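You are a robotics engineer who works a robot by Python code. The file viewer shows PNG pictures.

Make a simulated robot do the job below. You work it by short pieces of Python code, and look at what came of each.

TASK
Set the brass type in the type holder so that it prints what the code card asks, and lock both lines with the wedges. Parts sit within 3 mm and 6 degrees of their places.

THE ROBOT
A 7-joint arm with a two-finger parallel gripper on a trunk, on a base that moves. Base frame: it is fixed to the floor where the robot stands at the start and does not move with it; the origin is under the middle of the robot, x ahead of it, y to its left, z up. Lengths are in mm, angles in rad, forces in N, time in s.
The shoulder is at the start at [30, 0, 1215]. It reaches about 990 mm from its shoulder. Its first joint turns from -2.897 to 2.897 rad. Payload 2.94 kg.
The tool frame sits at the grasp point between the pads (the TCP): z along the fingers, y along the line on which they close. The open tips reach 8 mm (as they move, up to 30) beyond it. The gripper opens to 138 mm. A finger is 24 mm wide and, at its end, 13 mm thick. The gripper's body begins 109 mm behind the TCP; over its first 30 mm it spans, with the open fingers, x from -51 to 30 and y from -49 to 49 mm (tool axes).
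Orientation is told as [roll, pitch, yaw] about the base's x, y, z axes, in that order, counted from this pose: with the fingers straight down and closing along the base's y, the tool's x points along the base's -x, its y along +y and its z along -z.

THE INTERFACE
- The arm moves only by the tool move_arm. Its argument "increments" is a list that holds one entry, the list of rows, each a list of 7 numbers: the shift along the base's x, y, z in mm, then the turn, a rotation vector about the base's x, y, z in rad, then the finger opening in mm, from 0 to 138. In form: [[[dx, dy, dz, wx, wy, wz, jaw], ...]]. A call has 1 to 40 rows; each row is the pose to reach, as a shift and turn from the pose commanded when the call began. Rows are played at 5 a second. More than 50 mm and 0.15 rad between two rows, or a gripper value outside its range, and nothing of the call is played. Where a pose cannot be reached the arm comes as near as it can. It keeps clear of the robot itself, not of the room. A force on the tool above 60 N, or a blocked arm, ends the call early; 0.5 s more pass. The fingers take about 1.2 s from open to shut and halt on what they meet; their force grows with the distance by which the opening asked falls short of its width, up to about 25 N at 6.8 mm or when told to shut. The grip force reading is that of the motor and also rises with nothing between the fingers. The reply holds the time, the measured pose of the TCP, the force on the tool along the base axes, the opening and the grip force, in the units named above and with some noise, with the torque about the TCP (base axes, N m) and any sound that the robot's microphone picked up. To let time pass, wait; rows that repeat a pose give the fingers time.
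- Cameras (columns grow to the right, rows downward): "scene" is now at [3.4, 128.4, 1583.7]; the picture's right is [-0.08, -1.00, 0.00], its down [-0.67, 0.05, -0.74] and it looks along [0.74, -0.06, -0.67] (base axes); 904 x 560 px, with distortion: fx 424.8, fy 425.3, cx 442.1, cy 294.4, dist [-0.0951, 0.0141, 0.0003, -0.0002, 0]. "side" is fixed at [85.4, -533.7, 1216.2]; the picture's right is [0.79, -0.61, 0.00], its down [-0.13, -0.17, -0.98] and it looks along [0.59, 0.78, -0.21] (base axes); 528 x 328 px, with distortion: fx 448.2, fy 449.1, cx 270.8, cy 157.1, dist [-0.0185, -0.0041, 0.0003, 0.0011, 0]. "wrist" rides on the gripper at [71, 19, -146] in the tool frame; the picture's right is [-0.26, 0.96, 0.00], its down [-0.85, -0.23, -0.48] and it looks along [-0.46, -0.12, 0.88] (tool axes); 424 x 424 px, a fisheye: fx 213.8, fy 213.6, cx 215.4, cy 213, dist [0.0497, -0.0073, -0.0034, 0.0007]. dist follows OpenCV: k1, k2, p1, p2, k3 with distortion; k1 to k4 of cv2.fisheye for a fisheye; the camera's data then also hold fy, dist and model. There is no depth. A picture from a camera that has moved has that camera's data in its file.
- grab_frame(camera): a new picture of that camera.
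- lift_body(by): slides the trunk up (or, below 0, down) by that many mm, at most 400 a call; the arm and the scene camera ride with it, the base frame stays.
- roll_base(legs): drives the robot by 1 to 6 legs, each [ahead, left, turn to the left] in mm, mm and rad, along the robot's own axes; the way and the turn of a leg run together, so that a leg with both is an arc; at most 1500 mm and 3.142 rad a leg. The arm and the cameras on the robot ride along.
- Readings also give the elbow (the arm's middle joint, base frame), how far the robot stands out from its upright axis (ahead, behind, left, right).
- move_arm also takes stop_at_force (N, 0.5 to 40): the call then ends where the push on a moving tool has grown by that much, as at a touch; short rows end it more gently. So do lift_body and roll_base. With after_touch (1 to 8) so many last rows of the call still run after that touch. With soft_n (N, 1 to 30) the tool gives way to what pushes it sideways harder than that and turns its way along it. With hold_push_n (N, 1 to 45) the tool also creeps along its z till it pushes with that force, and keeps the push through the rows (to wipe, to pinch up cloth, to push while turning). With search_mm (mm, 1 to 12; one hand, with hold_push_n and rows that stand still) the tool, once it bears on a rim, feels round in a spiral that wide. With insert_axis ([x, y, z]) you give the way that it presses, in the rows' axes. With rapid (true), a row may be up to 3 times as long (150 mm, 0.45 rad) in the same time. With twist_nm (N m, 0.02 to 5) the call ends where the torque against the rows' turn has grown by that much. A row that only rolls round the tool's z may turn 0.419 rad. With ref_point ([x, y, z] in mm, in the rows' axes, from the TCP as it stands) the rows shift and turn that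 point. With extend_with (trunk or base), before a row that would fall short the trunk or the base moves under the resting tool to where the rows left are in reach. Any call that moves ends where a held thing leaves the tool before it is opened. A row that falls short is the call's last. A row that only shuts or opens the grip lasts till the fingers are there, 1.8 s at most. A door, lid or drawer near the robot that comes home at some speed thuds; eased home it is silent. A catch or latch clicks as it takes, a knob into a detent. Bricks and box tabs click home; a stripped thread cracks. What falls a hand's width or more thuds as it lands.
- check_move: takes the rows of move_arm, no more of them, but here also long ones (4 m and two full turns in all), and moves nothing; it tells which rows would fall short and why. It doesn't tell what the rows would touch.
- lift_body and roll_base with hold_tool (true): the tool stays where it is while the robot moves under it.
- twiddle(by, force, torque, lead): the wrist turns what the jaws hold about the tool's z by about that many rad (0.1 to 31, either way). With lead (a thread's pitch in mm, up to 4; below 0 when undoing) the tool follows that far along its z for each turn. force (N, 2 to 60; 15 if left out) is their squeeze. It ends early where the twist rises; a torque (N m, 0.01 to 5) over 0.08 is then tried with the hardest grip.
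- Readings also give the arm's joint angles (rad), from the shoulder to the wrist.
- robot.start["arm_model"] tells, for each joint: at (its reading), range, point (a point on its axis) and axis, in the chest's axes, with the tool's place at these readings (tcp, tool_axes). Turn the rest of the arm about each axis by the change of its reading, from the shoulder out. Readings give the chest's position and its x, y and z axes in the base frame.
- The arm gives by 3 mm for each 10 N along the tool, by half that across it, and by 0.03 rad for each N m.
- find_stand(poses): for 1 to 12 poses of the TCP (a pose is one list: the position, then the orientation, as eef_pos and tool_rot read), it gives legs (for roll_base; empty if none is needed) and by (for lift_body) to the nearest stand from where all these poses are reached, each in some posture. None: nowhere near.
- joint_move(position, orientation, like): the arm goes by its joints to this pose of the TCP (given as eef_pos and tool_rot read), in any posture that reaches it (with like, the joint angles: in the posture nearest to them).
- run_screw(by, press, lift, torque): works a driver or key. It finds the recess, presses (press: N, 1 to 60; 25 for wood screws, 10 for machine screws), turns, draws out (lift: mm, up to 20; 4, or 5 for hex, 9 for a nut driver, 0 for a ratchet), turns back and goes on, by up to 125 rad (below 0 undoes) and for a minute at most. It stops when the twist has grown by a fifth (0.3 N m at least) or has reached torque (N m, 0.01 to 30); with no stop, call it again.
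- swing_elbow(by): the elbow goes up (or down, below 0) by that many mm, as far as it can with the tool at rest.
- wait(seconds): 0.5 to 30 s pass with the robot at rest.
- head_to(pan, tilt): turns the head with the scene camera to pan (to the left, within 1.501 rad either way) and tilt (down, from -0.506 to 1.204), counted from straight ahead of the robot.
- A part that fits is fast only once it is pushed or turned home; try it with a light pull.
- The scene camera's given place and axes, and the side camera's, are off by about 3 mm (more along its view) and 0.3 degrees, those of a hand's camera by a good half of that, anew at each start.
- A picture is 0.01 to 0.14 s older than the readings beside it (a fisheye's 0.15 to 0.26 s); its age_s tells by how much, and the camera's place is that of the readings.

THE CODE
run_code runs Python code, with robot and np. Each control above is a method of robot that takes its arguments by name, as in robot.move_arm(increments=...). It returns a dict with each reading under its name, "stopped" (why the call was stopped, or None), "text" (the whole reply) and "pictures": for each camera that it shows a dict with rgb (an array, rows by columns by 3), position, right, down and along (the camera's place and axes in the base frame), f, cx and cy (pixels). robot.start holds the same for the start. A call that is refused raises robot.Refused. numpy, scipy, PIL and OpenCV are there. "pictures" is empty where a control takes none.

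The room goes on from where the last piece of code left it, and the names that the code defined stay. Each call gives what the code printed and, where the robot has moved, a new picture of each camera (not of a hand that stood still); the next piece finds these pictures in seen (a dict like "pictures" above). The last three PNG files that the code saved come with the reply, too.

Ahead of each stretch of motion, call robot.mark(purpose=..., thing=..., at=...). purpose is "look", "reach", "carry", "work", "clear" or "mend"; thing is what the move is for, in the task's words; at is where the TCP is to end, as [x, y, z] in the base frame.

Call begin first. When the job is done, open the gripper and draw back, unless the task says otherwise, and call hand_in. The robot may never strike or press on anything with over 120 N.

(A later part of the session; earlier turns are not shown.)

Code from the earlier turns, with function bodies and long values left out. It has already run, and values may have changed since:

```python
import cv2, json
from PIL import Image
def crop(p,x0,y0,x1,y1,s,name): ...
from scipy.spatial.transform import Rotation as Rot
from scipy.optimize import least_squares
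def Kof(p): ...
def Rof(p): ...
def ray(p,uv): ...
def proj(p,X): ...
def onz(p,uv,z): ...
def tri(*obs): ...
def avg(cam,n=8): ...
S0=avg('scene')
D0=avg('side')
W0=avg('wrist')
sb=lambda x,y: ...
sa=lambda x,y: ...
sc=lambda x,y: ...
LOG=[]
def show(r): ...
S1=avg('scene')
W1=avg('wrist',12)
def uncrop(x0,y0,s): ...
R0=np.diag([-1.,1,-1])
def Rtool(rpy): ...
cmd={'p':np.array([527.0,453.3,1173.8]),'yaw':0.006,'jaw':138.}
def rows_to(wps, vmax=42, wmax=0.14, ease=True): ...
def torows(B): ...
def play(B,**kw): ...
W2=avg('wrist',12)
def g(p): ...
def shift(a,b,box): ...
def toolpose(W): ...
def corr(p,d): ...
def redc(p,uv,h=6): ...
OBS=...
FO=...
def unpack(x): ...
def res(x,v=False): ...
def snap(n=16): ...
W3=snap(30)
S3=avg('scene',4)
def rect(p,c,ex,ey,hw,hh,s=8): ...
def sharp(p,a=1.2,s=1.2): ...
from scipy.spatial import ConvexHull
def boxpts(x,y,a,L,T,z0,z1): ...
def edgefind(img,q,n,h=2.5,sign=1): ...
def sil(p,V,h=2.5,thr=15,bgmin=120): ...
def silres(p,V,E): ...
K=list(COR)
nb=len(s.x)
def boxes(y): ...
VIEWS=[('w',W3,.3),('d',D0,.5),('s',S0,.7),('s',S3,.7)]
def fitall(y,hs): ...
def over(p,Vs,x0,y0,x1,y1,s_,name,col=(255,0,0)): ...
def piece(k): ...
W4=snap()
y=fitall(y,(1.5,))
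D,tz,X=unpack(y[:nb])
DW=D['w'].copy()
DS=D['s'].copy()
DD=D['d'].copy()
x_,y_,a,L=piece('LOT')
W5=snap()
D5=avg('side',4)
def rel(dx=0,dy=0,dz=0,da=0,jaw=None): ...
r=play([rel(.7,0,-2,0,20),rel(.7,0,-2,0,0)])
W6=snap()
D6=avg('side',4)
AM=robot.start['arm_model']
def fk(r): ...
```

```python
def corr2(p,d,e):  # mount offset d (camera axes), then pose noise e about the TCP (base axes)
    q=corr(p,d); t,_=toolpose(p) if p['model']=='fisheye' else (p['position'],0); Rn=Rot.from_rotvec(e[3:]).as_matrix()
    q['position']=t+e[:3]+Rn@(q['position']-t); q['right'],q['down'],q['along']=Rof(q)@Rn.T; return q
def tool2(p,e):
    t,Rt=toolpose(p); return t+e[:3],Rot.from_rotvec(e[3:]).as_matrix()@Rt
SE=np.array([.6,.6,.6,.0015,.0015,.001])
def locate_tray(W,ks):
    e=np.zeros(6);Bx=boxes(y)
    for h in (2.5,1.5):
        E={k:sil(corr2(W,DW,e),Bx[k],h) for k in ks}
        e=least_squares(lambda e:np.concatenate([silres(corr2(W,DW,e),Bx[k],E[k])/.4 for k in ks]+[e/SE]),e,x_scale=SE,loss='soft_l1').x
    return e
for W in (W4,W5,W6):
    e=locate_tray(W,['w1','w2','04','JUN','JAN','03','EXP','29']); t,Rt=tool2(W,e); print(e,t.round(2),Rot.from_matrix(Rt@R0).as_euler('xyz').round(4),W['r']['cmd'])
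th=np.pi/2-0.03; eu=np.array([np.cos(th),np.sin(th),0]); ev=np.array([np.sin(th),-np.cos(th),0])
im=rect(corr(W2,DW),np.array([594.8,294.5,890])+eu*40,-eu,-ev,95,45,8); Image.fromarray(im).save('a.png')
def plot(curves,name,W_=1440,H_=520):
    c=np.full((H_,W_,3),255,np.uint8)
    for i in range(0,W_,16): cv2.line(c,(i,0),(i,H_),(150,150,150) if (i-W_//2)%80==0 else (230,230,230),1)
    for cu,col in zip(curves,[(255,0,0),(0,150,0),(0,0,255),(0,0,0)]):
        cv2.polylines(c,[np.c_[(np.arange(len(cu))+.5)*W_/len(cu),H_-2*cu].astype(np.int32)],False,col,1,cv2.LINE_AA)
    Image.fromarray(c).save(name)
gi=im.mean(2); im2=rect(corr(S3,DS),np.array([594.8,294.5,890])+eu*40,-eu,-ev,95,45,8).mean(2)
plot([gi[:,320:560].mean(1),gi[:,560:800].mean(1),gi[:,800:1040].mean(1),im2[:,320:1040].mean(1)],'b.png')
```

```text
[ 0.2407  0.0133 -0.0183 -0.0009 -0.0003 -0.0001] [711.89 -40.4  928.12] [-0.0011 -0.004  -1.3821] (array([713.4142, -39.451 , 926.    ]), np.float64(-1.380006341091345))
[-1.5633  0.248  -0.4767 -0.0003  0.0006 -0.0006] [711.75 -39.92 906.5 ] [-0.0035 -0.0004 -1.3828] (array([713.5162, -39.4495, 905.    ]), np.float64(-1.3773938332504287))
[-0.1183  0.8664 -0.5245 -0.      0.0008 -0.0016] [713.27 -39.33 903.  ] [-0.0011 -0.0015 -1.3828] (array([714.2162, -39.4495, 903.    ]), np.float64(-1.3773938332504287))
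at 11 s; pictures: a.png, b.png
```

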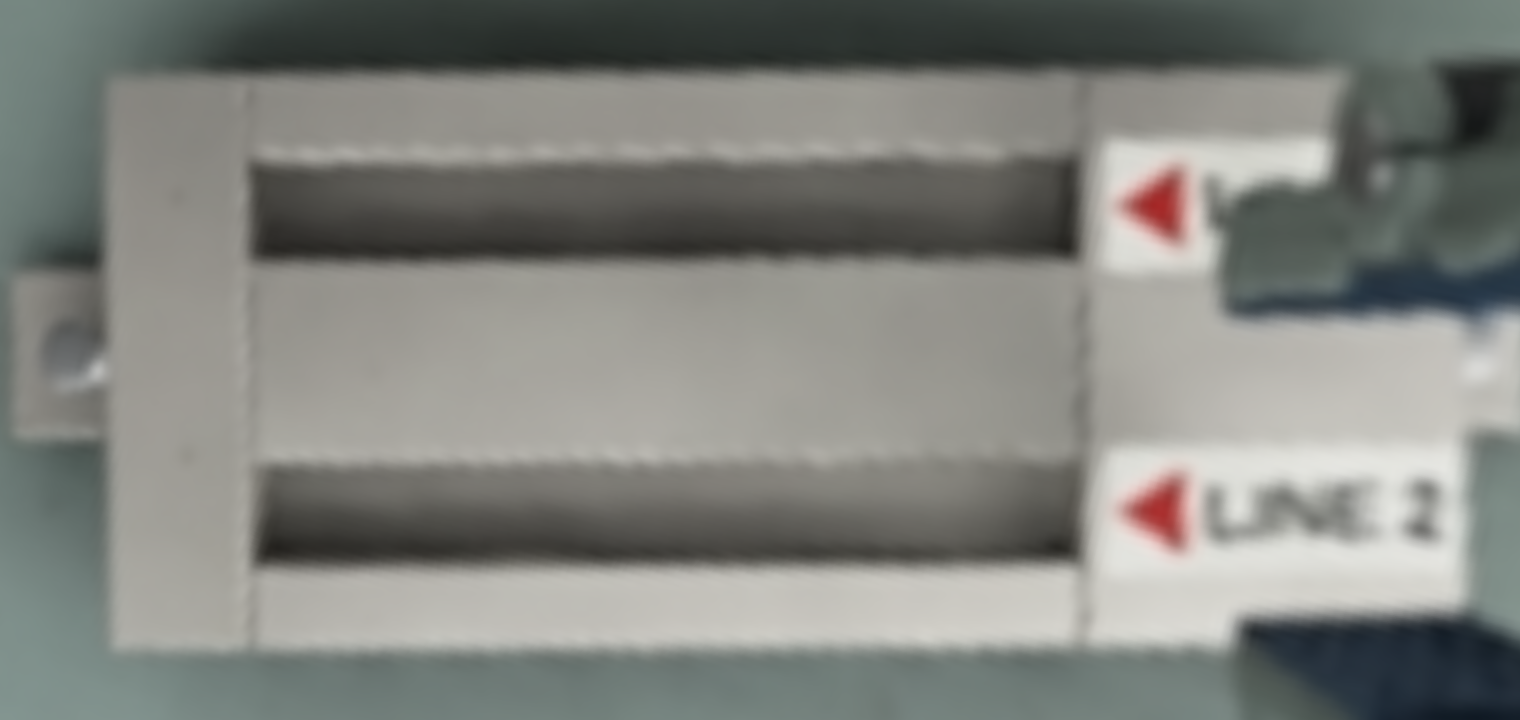

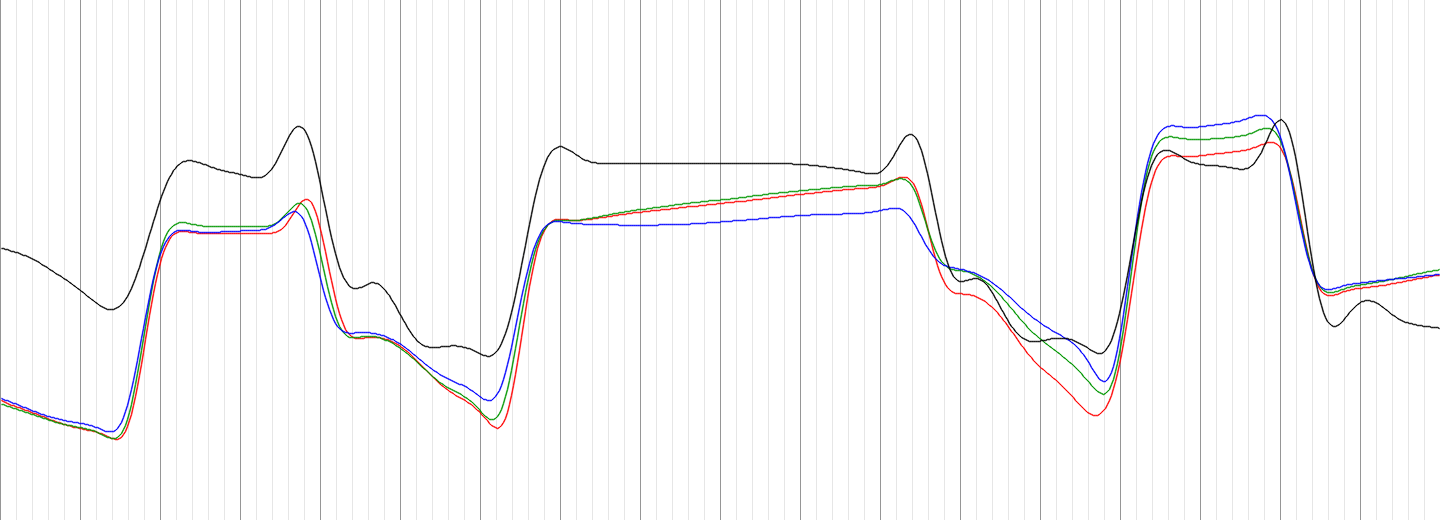

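```python
HO=np.array([594.85,294.5,890.]);TH=np.pi/2-0.025
def hax(): return np.array([np.cos(TH),np.sin(TH),0]),np.array([np.sin(TH),-np.cos(TH),0])
def H(u,v,w=0):
    eu,ev=hax(); return HO+np.multiply.outer(u,eu)+np.multiply.outer(v,ev)+np.multiply.outer(w,[0,0,1.])
def Hinv(X):
    eu,ev=hax(); d=np.array(X)-HO; return np.stack([d@eu,d@ev,d[...,2]],-1)
def carry(tgt,yaw,zc=955,jaw=None,via=(655,100),z_first=None,jaw_end=None):
    # rise, sweep round the card while turning, come down on the target
    p=cmd['p'];a0=cmd['yaw'];j=cmd['jaw'] if jaw is None else jaw; je=j if jaw_end is None else jaw_end
    d1=np.hypot(*(np.array(via)-p[:2]));d2=np.hypot(*(np.array(via)-tgt[:2]))
    e1=(np.array(via)-p[:2])/d1;e2=(np.array(via)-tgt[:2])/d2
    return rows_to([(*p[:2],max(p[2]+5,zc-15),a0,j),(*(p[:2]+20*e1),zc,a0+(yaw-a0)*.04,j),(*via,zc+5,a0+(yaw-a0)*d1/(d1+d2),je),(*(tgt[:2]+18*e2),zc,yaw-(yaw-a0)*.04,je),(*tgt[:2],tgt[2]+8,yaw,je),(*tgt,yaw,je)])
tgt=H(1+11.7,19,41.8+3.5)
robot.mark(purpose='carry',thing='brass type LOT',at=[float(v) for v in H(12.7,19,31.8)])
B=carry(tgt,TH);print(len(B),robot.check_move(increments=[torows(B)])['text'])
r=play(B)
W7=snap();D7=avg('side',4)
slots=lambda:[H(np.array([0,103.5,103.5,0]),np.array([c-6.25,c-6.25,c+6.25,c+6.25])) for c in(19,-19)]+[H(np.array([-48.5,121.6,121.6,-48.5]),np.array([-1,-1,1,1])*36.15)]
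over(corr(W7,DW),slots(),150,90,320,290,7,'a.png')
crop(D7,185,160,265,235,12,'b.png')
```

```text
24 every row is in reach
{'t': 16.3, 'stopped': None, 'eef_pos': [613.7, 307.9, 935.6], 'tool_rot': [0.002, -0.006, 1.543], 'contact_force': [0.9, 0.2, -0.7], 'wrist_torque': [0.02, 0.01, 0.01], 'width': 12.0, 'grip_force': 25.0}
tool [614.09 308.33 936.49] [ 0.0008 -0.0042  1.5415] cmd {'p': array([614.1615, 306.7211, 935.3   ]), 'yaw': np.float64(1.5457963267948966), 'jaw': np.float64(0.0)}
at 16 s; pictures: scene, wrist, side, a.png, b.png
```

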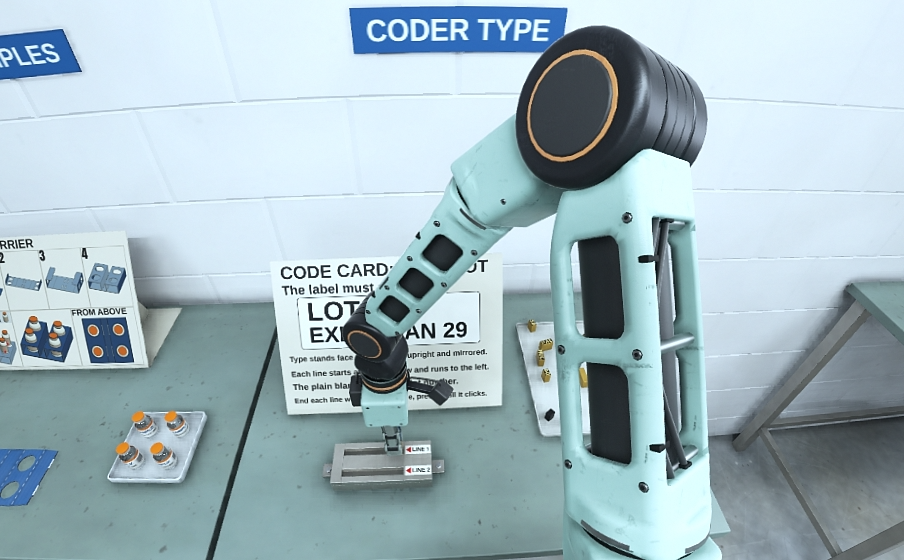

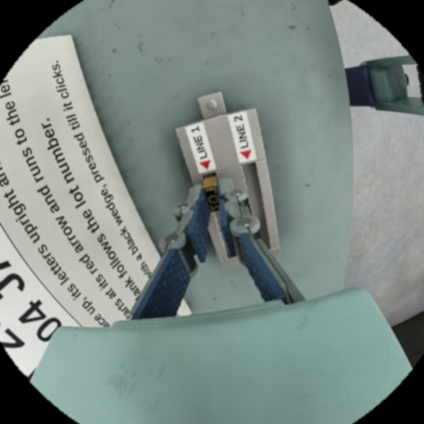

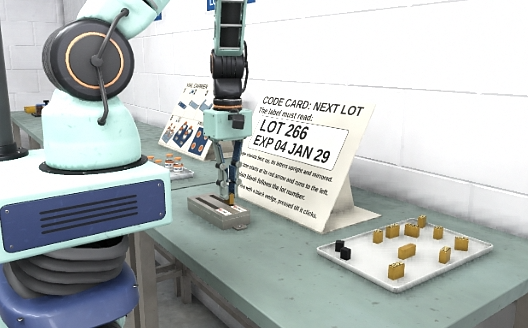

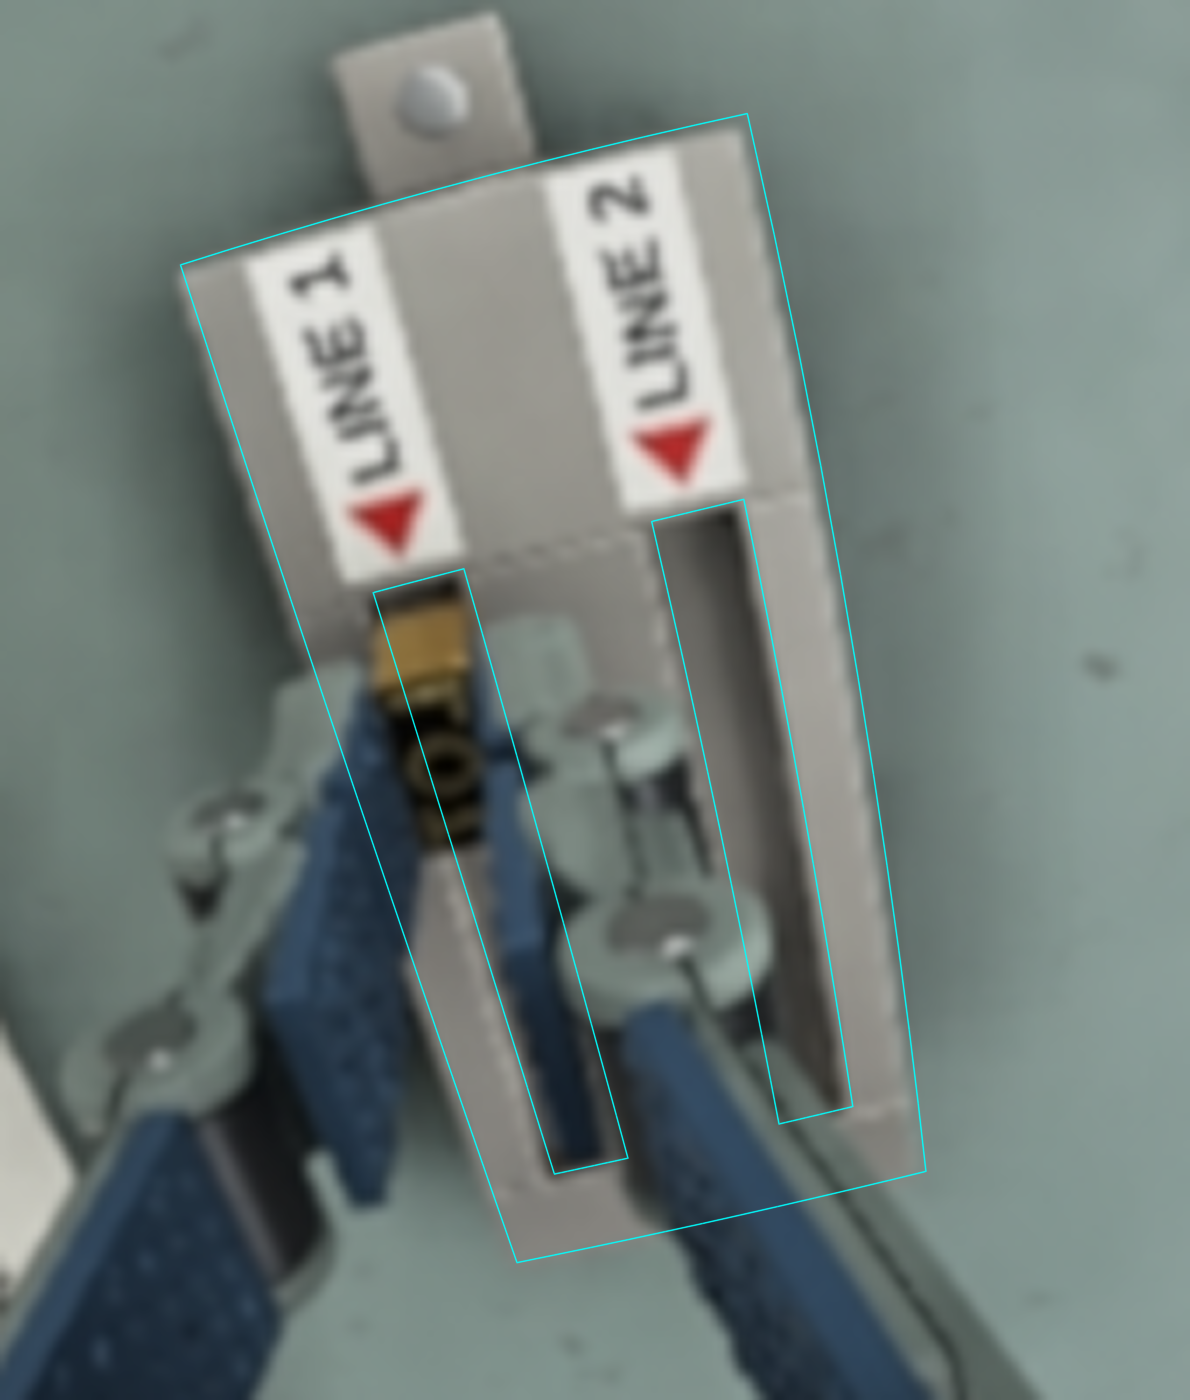

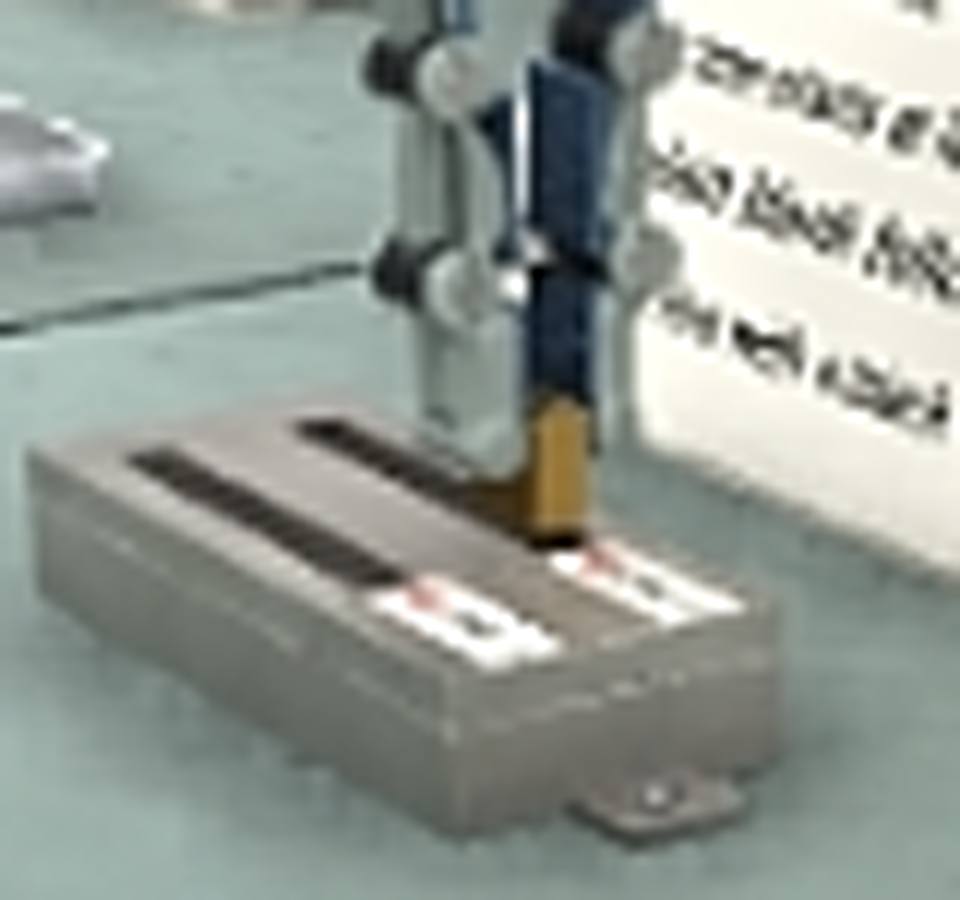

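```python
import time
GM={12:[(183,184),(199,178),(203,174),(218,172),(236,174),(251,185),(264,218),(310,300),(120,325),(153,235),(168,203)]}
def gmask(w):
    k=(w-12)/18
    Lp=np.array([(183,184),(203,179),(213,210),(210,270),(120,325),(153,235),(168,203)],float)+k*np.array([-11,2.5]); Rp=np.array([(213,173),(236,172),(252,184),(265,217),(315,300),(228,265),(217,210)],float)+k*np.array([11,-2])
    return [Lp,Rp]
def inside(q,polys,m=2.5): return any(cv2.pointPolygonTest(np.array(P_,np.float32),(float(q[0]),float(q[1])),True)>-m for P_ in polys)
# holder parameters: x,y,z,th, half pitch, half slot, SL, half outer, u0, u1, arrow u, label half, label u
hp=np.array([594.85,294.5,890,TH,19,6.25,103.5,36.1,-48,121.6,-9.9,8.3,-2.5])
def Hh(hp,u,v,w=0):
    c,s_=np.cos(hp[3]),np.sin(hp[3]); u=np.asarray(u,float);v=np.asarray(v,float)
    return np.stack([hp[0]+c*u+s_*v,hp[1]+s_*u-c*v,hp[2]+w+0*u],-1)
def hlines(hp):
    P_,sw,SL,ow,a,b,_,lw,lu=hp[4:]; Ls=[]  # (u0,v0,u1,v1, bright side (du,dv))
    for s_ in(1,-1):
        Ls.append((a,s_*ow,b,s_*ow,0,-s_))
        for t in(1,-1): Ls.append((0,s_*P_+t*sw,SL,s_*P_+t*sw,0,t)); Ls.append((a,s_*P_+t*lw,lu,s_*P_+t*lw,0,-t))
        Ls.append((0,s_*P_-sw,0,s_*P_+sw,-1,0));Ls.append((SL,s_*P_-sw,SL,s_*P_+sw,1,0))
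    Ls.append((a,-ow,a,ow,1,0));Ls.append((b,-ow,b,ow,-1,0))
    return np.array(Ls)
def hedges(p,hp,polys,h=2):
    img=p['f32'][...,0]; out=[]
    for i,l in enumerate(hlines(hp)):
        Ln=np.hypot(l[2]-l[0],l[3]-l[1])
        for f in np.linspace(3/Ln,1-3/Ln,max(3,int(Ln/5))):
            u,v=l[:2]*(1-f)+l[2:4]*f; d=(l[2:4]-l[:2])/Ln
            q,qe,qn=proj(p,Hh(hp,[u,u+d[0],u+l[4]],[v,v+d[1],v+l[5]]))
            if inside(q,polys) or not(4<q[0]<p['rgb'].shape[1]-5 and 4<q[1]<p['rgb'].shape[0]-5): continue
            e=(qe-q)/np.linalg.norm(qe-q); n=np.array([e[1],-e[0]]); n*=np.sign(n@(qn-q))
            pt,gr=edgefind(img,q,n,h)
            if pt is not None and gr>7: out.append((i,f,*n,*pt))
    A=[]
    for s_ in(1,-1):
        q=proj(p,Hh(hp,hp[10],s_*hp[4]))[0]
        if not inside(q,polys,3.5): A.append((s_,*redc(p,q,7 if p['model']=='fisheye' else 4)))
    return np.array(out),np.array(A).reshape(-1,3)
def hres(p,hp,EA):
    E,A=EA; l=hlines(hp)[E[:,0].astype(int)]; f=E[:,1:2]; uv=l[:,:2]*(1-f)+l[:,2:4]*f
    o=((proj(p,Hh(hp,uv[:,0],uv[:,1]))-E[:,4:6])*E[:,2:4]).sum(1)/.5
    if len(A): o=np.r_[o,((proj(p,Hh(hp,hp[10]+0*A[:,0],A[:,0]*hp[4]))-A[:,1:])/.2).ravel()]
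    return o
def hpts(hp):
    P_,sw,SL,ow,a,b,au=hp[4:11]
    return {n:Hh(hp,*uv) for n,uv in {'NR':(a,-ow),'FR':(a,ow),'FL':(b,ow),'NL':(b,-ow),'1s':(0,P_),'1e':(SL,P_),'2s':(0,-P_),'2e':(SL,-P_),'a1':(au,P_),'a2':(au,-P_)}.items()}
M={'w':DW,'s':DS,'d':DD,'tz':np.array([29.6,7.9]),'hp':hp,'bx':y[nb:].copy()}
W5['skip']=('blank','265','266','LOT');W6['skip']=('blank','265','266','LOT')
TV=[('w',W3,.3),('w',W4,.3),('w',W5,.3),('d',D0,.6),('s',S0,.8),('s',S3,.8)]
HV=[('w',W2,gmask(30)),('w',W7,[GM[12]]),('s',S1,[]),('s',S3,[])]
def BA(iters=(2.5,1.5)):
    global y,DW,DS,DD,hp,HO,TH
    pics={id(o[1]):(o[0],o[1]) for o in OBS+FO+TV+HV}
    for i,(c,p) in pics.items():
        if c!='d' and i not in M: M[i]=np.zeros(6)
    keys=list(M); off=np.cumsum([0]+[len(M[k]) for k in keys]); x=np.concatenate([M[k] for k in keys])
    un=lambda x:{k:x[off[i]:off[i+1]] for i,k in enumerate(keys)}
    cache={}
    def cams(m):
        o={}
        for i,(c,p) in pics.items():
            key=(i,m[c].tobytes(),m[i].tobytes() if i in m else 0)
            if key not in cache: cache[key]=corr2(p,m[c],m.get(i,np.zeros(6)))
            o[i]=cache[key]
        return o
    for h in iters:
        m=un(x);C=cams(m);Bx=boxes(np.r_[np.zeros(nb),m['bx']])
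        ET=[(id(p),sg,[(k,sil(C[id(p)],Bx[k],h)) for k in K if k not in p.get('skip',())]) for c,p,sg in TV]
        ET=[(i,sg,np.concatenate([e+np.r_[8*K.index(k),8*K.index(k),np.zeros(5)] for k,e in l])) for i,sg,l in ET]
        EH=[(id(p),1 if c=='w' else 2,hedges(C[id(p)],m['hp'],po,h)) for c,p,po in HV]
        def f(x):
            m=un(x);C=cams(m);V=np.concatenate(list(boxes(np.r_[np.zeros(nb),m['bx']]).values()));X=hpts(m['hp']);o=[]
            for i in C:
                ob=[b for b in OBS if id(b[1])==i]
                if ob: o.append(((proj(C[i],[X[b[2]] for b in ob])-[b[3] for b in ob])/.6).ravel())
            for c,p,W,xy,k,uv in FO:
                t,Rt=tool2(W,m[id(W)]); o.append((proj(C[id(p)],t+Rt@np.array([*xy,m['tz'][int(k=='o')]]))[0]-uv)/.4)
            o+=[silres(C[i],V,e)/sg/1.5 for i,sg,e in ET]+[hres(C[i],m['hp'],e)/w for i,w,e in EH]
            o+=[m['w']/[1.8,1.8,2.5,.003,.003,.003],m['s']/[3,3,5,.005,.005,.005],m['d']/[3,3,5,.005,.005,.005],(m['tz']-[29.7,8])/.5]+[m[i]/SE for i in m if isinstance(i,int)]
            return np.concatenate(o)
        so=least_squares(f,x,x_scale='jac',loss='soft_l1',max_nfev=6);x=so.x;cache.clear()
    M.update(un(x));DW,DS,DD,hp=M['w'],M['s'],M['d'],M['hp'];HO=hp[:3];TH=hp[3];y=np.r_[np.zeros(nb),M['bx']]
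    print(round(so.cost),len(so.fun),'w',DW,'tz',M['tz'],'\nhp',hp,'\nbx',M['bx'][:6])
t0=time.time();BA();print(time.time()-t0)
for k in K: print(k,piece(k).round(2))
e7=M[id(W7)];C7=corr2(W7,DW,e7);t,Rt=tool2(W7,e7);print(e7,Hinv(t),Rot.from_matrix(Rt@R0).as_euler('xyz'),Hinv(t+Rt@[0,0,41.8]))
def slots(): return [H(np.array([0,hp[6],hp[6],0]),c+hp[5]*np.array([-1,-1,1,1])) for c in(hp[4],-hp[4])]+[H(hp[[8,9,9,8]],np.array([-1,-1,1,1])*hp[7])]
V=t+boxpts(0,0,0,23.35,11.6,41.8,41.8-22.8)@Rt.T
over(C7,slots()+[V],185,155,245,225,18,'a.png');crop(W7,185,155,245,225,18,'b.png')
over(corr(D7,DD),slots()+[V],205,180,255,225,20,'c.png')
```

```text
538 2184 w [ 1.4291 -1.4002  1.835  -0.0002 -0.0019  0.003 ] tz [29.6  7.9] 
hp [594.85   294.5    890.       1.5458  19.       6.25   103.5     36.1    -48.     121.6     -9.9      8.3     -2.5   ] 
bx [860.936  883.7256 881.022  880.4979  11.6846  11.0279]
1.1330535411834717
LOT [713.52 -39.45  -1.38  23.44]
04 [763.79  -1.29   0.1   16.46]
JUN [811.02  -0.94  -0.08  28.08]
JAN [846.23 -22.1    1.77  27.15]
29 [905.91  -5.05  -2.94  16.36]
03 [877.02 -63.34   3.13  16.37]
EXP [ 862.26 -121.99    2.18   23.35]
266 [ 790.94 -131.07    0.21   25.19]
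265 [ 669.96 -116.26    3.06   25.86]
blank [753.03 -77.69  -0.02  36.51]
w1 [671.98  14.32   2.2   14.21]
w2 [655.57 -15.52   1.68  14.59]
[0. 0. 0. 0. 0. 0.] [14.3035 18.8846 46.4889] [ 0.0008 -0.0042  1.5415] [14.4806 18.8533  4.6893]
at 16 s; pictures: a.png, b.png, c.png
```

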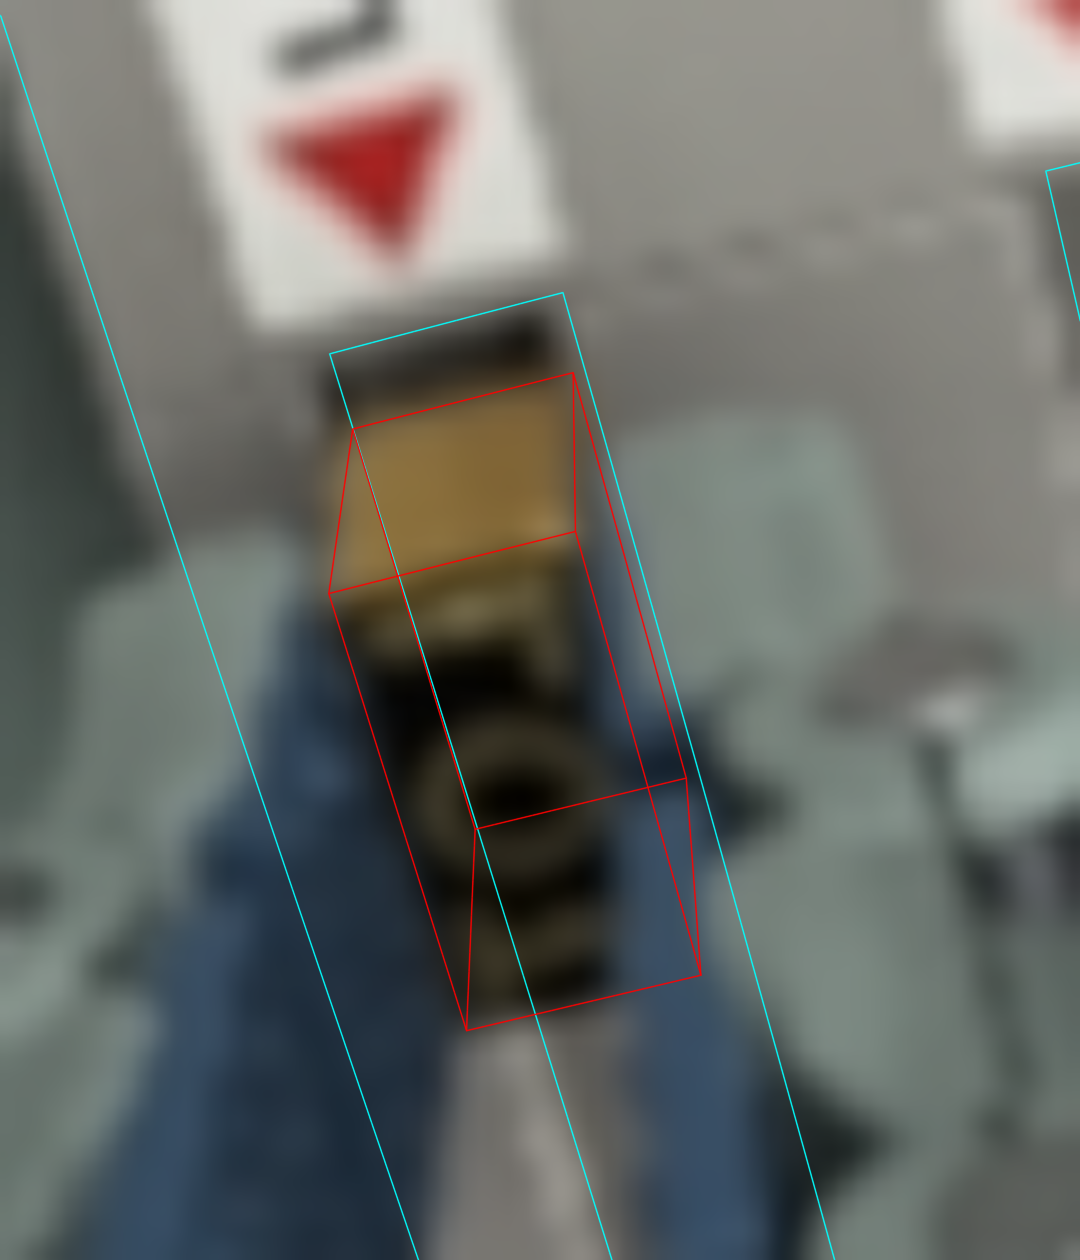

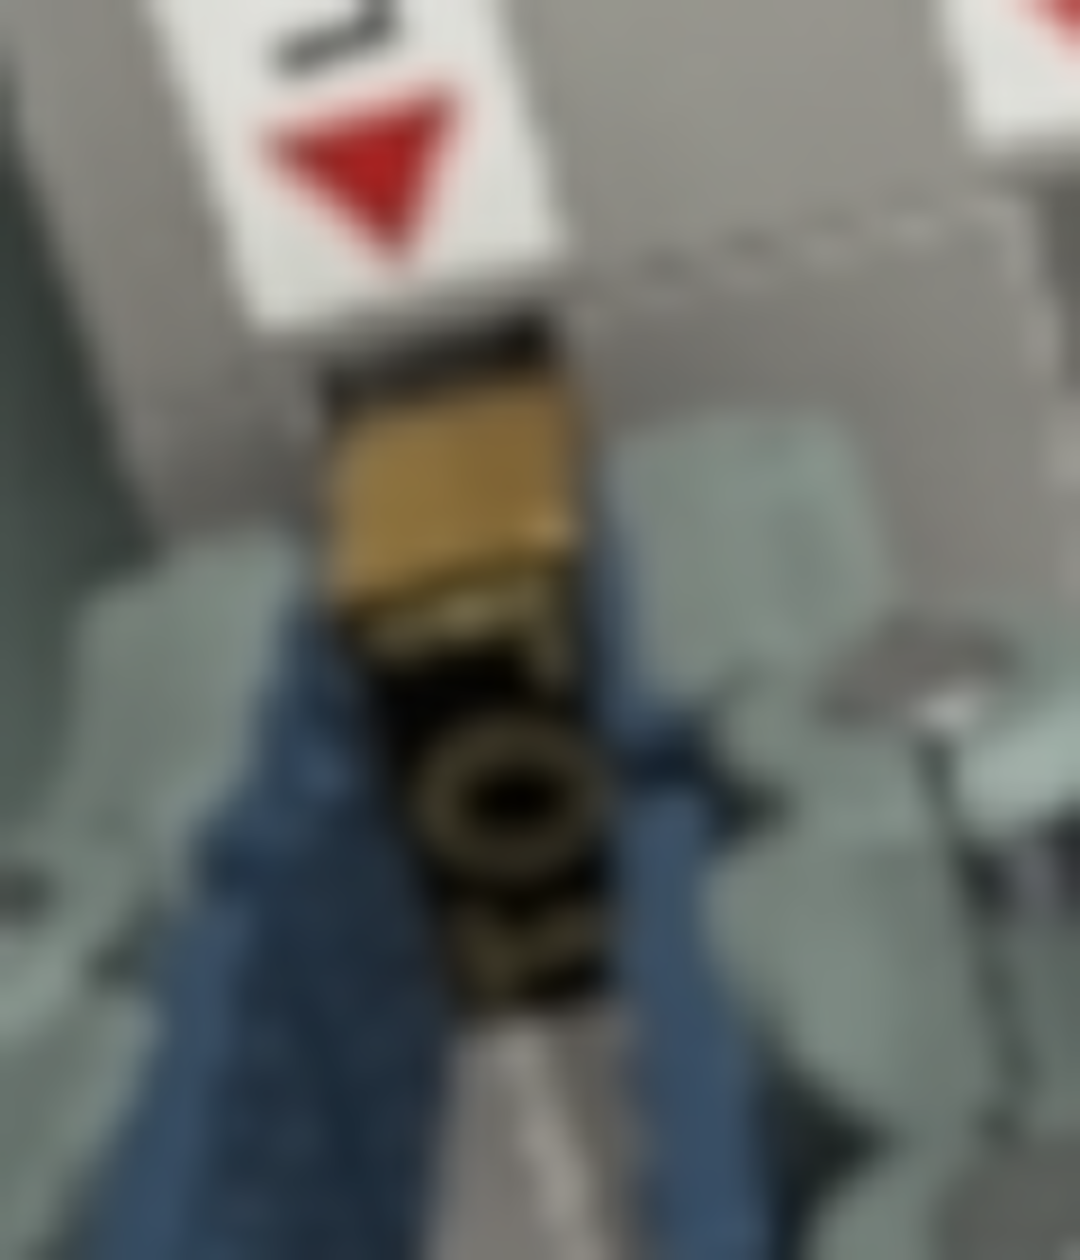

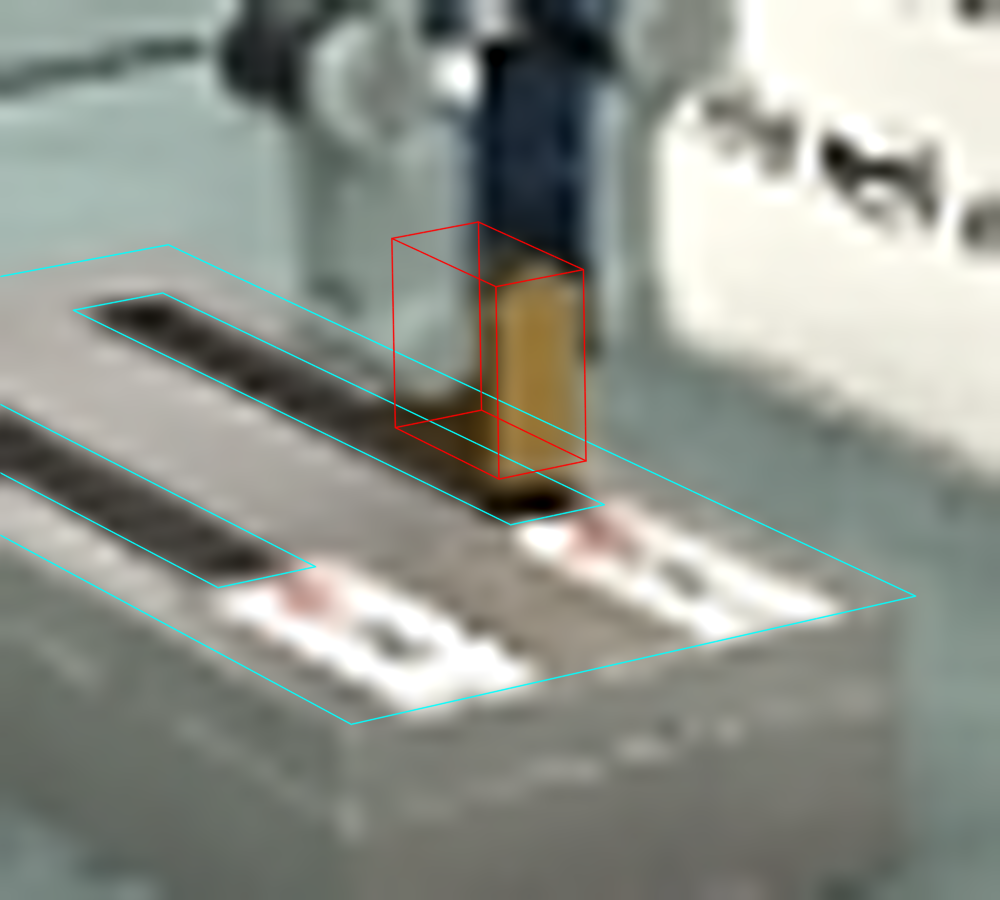

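```python
class SO: pass
def least_squares(f,x,x_scale=None,loss=None,max_nfev=6):
    x=np.array(x,float)
    for it in range(3):
        r0=f(x); J=np.empty((len(r0),len(x)))
        for i in range(len(x)):
            z=x.copy();z[i]+=1e-5;J[:,i]=(f(z)-r0)/1e-5
        d=np.zeros(len(x))
        for j in range(12):
            w=1/(1+(r0+J@d)**2/2) if (loss and (j>2 or it)) else 1/np.sqrt(1+(r0+J@d)**2) if loss else np.ones(len(r0))
            A=J.T@(J*w[:,None]); d=-np.linalg.solve(A+1e-6*np.eye(len(x)),J.T@(w*r0))
        x=x+d
    so=SO();so.x=x;so.fun=f(x);so.cost=(np.sqrt(1+so.fun**2)-1).sum();so.sd=np.sqrt(np.diag(np.linalg.inv(A+1e-6*np.eye(len(x)))));return so
t0=time.time();BA();print(time.time()-t0)
for k in K: print(k,piece(k).round(2))
for W in (W0,W1,W2,W3,W4,W5,W7): print(M[id(W)])
e7=M[id(W7)];C7=corr2(W7,DW,e7);t,Rt=tool2(W7,e7);print(Hinv(t),Rot.from_matrix(Rt@R0).as_euler('xyz'),Hinv(t+Rt@[0,0,41.8]),'cmd',Hinv(cmd['p']))
e=locate_tray(W6,['w1','w2','04','JUN','JAN','03','EXP','29']);print(tool2(W6,e)[0])
V=t+boxpts(0,0,0,23.35,11.6,41.8,41.8-22.8)@Rt.T
over(C7,slots()+[V],185,155,245,225,18,'a.png')
over(C7,slots(),150,90,320,290,7,'b.png')
```

```text
223 2164 w [ 1.7602 -1.6901  1.7287  0.0006 -0.0003  0.0006] tz [29.6388  7.8863] 
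hp [595.0099 294.3155 890.2869   1.5429  18.989    6.2811 103.8092  35.9869 -47.6108 121.8855  -9.4724   8.2264   4.7758] 
bx [862.1716 885.0818 882.2797 881.2366  11.5472  10.7135]
2.3341057300567627
LOT [714.48 -39.18  -1.39  23.29]
04 [764.56  -1.28   0.09  16.51]
JUN [811.49  -1.1   -0.08  27.96]
JAN [846.55 -22.23   1.77  26.91]
29 [905.84  -5.23  -2.93  16.09]
03 [876.92 -63.31   3.13  15.82]
EXP [ 862.32 -121.6     2.18   22.94]
266 [ 791.22 -130.52    0.21   25.12]
265 [ 670.8  -115.57    3.06   25.72]
blank [753.61 -77.4   -0.02  36.42]
w1 [672.96  14.54   2.2   14.92]
w2 [656.8  -15.23   1.67  14.71]
[ 0.0706 -0.2726 -0.0141 -0.0003 -0.0001 -0.0003]
[ 0.2189  0.3465 -0.116   0.0009 -0.0003  0.0001]
[0.015  0.1489 0.0382 0.0005 0.0003 0.0002]
[0.1218 0.1462 0.2107 0.0003 0.0006 0.0007]
[ 1.0341 -0.1636  0.2163 -0.0007 -0.0006 -0.    ]
[-0.7127  0.0718 -0.1848 -0.0001  0.0005 -0.0007]
[-0.7967 -0.2693 -0.0196 -0.0001  0.0002  0.0002]
[14.2466 17.8894 46.1825] [ 0.0009 -0.0042  1.5418] [14.4202 17.8508  4.3828] cmd [12.9348 18.7983 45.0131]
[714.1159 -39.5122 903.3122]
at 16 s; pictures: a.png, b.png
```

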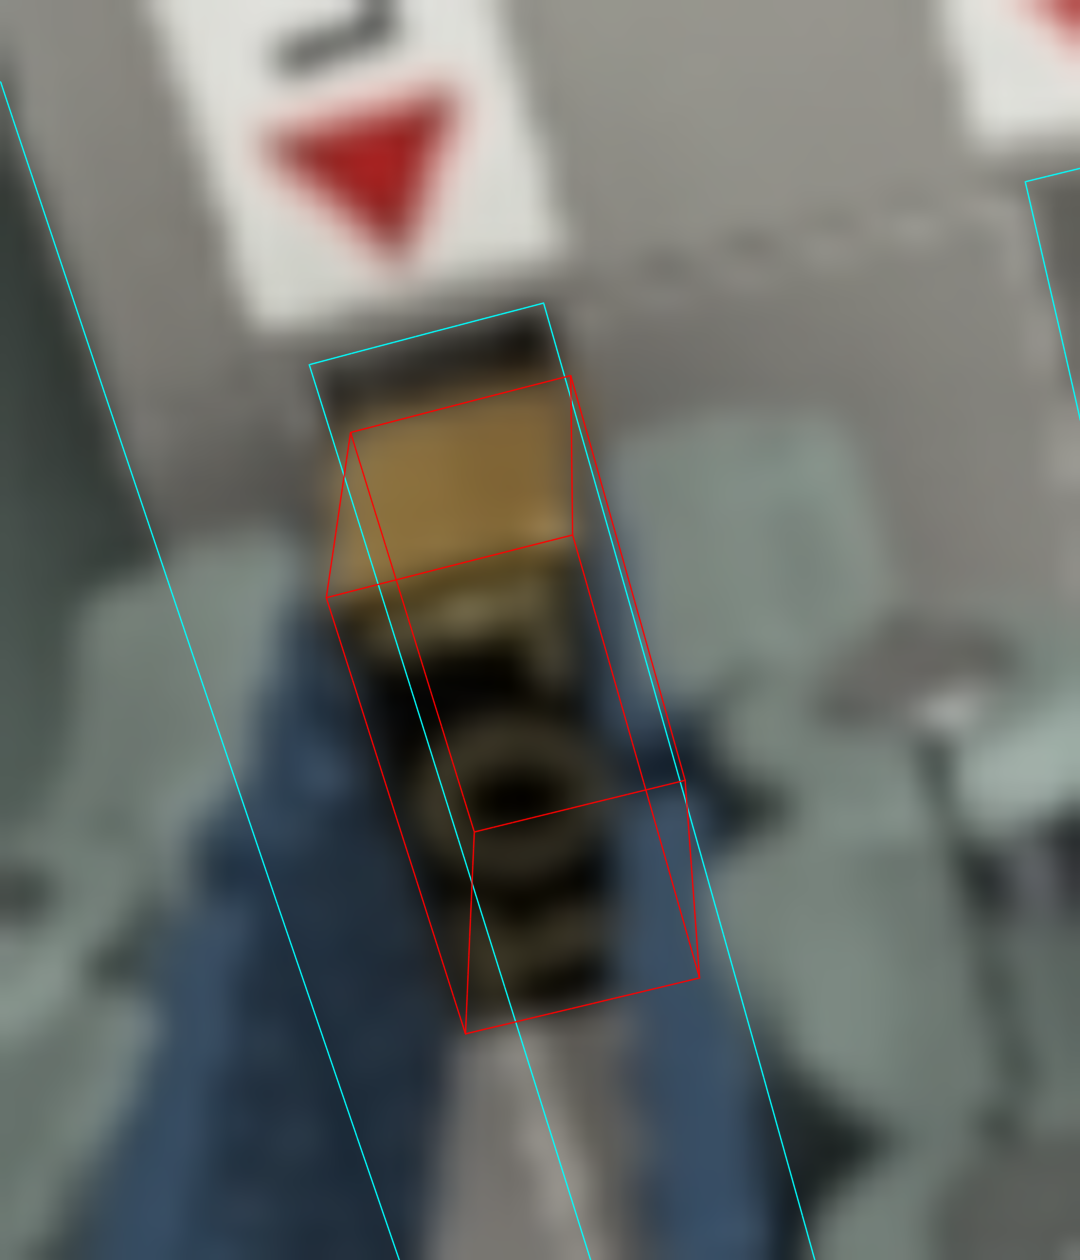

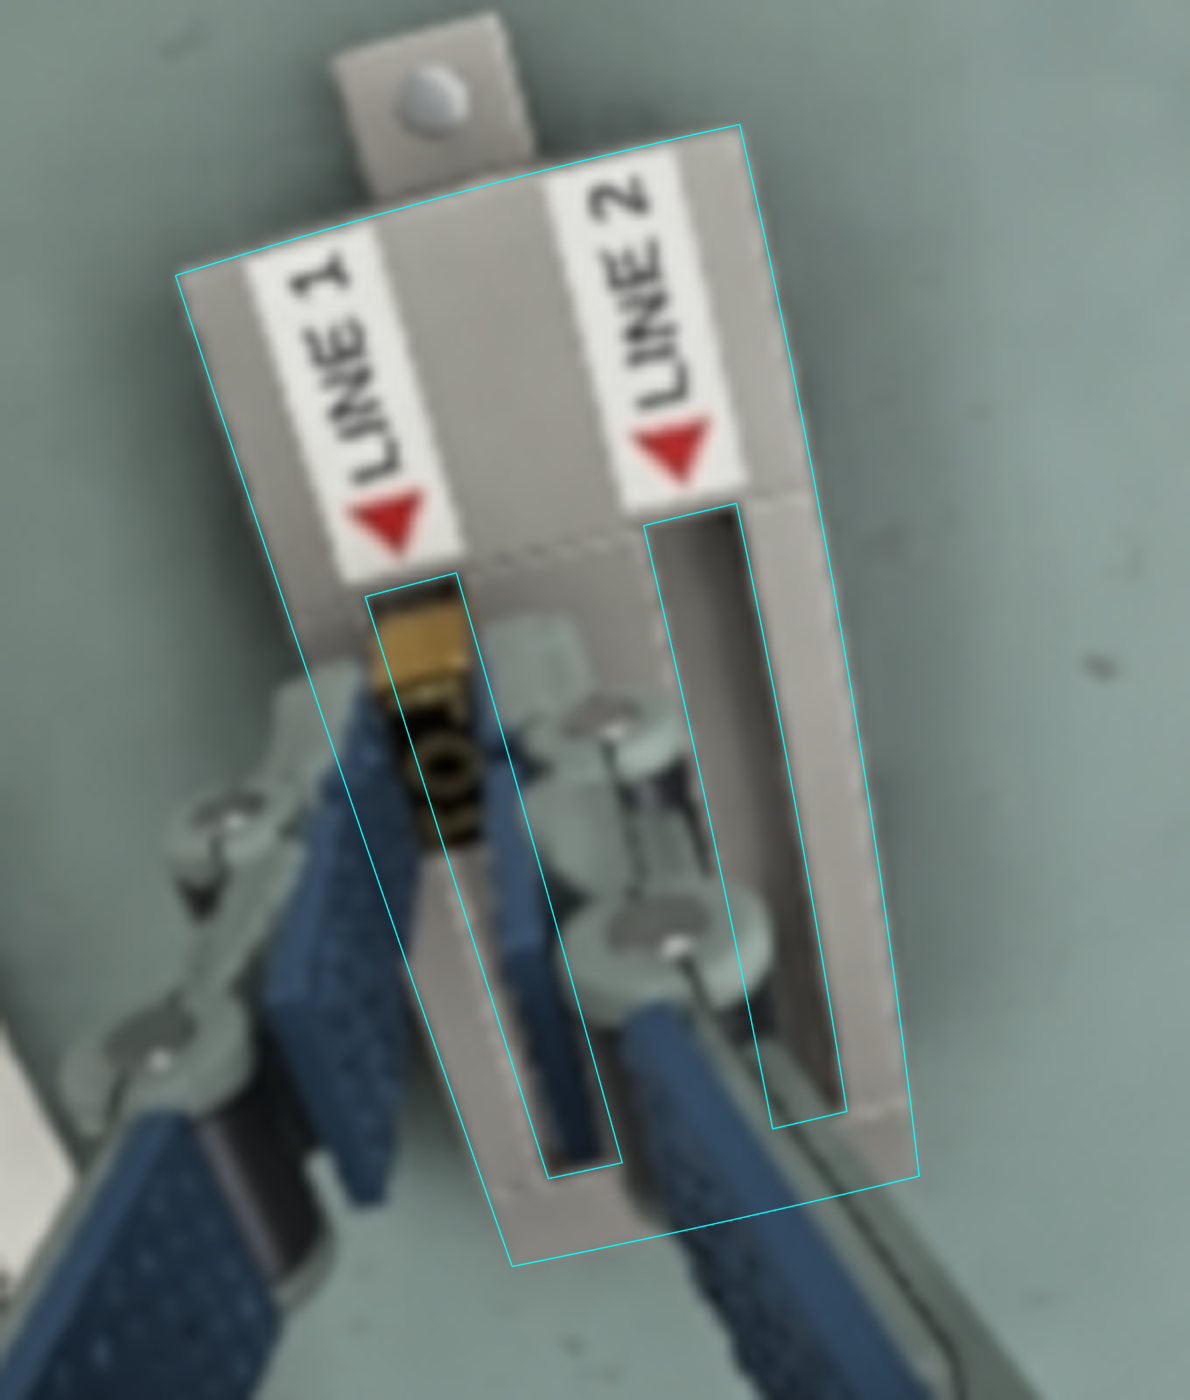

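```python
M['hp'][12]=-2.5
_hl=hlines
def hlines(hp): return _hl(np.r_[hp[:12],-2.5])
PLACED={}
def placed_polys(p):
    o=[]
    for V in PLACED.values():
        q=proj(p,V);o.append(q[ConvexHull(q).vertices])
    return o
def locate_holder(W,polys):
    e=np.zeros(6)
    for h in (3,1.5):
        C=corr2(W,DW,e);E=hedges(C,hp,polys+placed_polys(C),h)
        e=least_squares(lambda e:np.r_[hres(corr2(W,DW,e),hp,E),e/SE],e,loss='soft_l1').x
    t,Rt=tool2(W,e);print('e',e,'n',len(E[0]),len(E[1]),'TCP uvw',Hinv(t).round(2),'cmd',Hinv(W['r']['cmd'][0]).round(2),'rot',(Rot.from_matrix(Rt@R0).as_euler('xyz')-[0,0,TH if Rt[1,0]<0 else TH-np.pi]).round(4),'foot',Hinv(t+Rt@[0,0,41]).round(2))
    return corr2(W,DW,e),t,Rt
def hrow(u,v,w,jaw=None,yaw=None): return (*H(u,v,w),cmd['yaw'] if yaw is None else yaw,cmd['jaw'] if jaw is None else jaw)
r=play([hrow(12.7,18.95,44),hrow(12.7,18.95,43.2),hrow(12.7,18.95,42.6)])
W8=snap();C,t,Rt=locate_holder(W8,[GM[12]])
V=t+boxpts(0,0,0,23.35,11.6,41.1,41.1-22.9)@Rt.T
over(C,slots()+[V],185,155,245,225,14,'a.png')
```

```text
{'t': 17.2, 'stopped': None, 'eef_pos': [613.7, 307.3, 932.7], 'tool_rot': [0.001, -0.002, 1.541], 'contact_force': [0.2, -0.4, -0.2], 'wrist_torque': [0.01, -0.01, 0.02], 'width': 12.0, 'grip_force': 24.5}
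tool [614.05 306.29 933.09] [ 0.0026 -0.0033  1.541 ] cmd {'p': array([614.3066, 306.4821, 932.8869]), 'yaw': np.float64(1.5457963267948966), 'jaw': np.float64(0.0)}
e [-0.1567  0.1055 -0.125  -0.0001  0.     -0.0004] n 102 2 TCP uvw [12.6  18.54 42.68] cmd [12.7  18.95 42.6 ] rot [ 0.0026 -0.0032 -0.0023] foot [12.73 18.43  1.68]
at 17 s; pictures: scene, wrist, side, a.png
```

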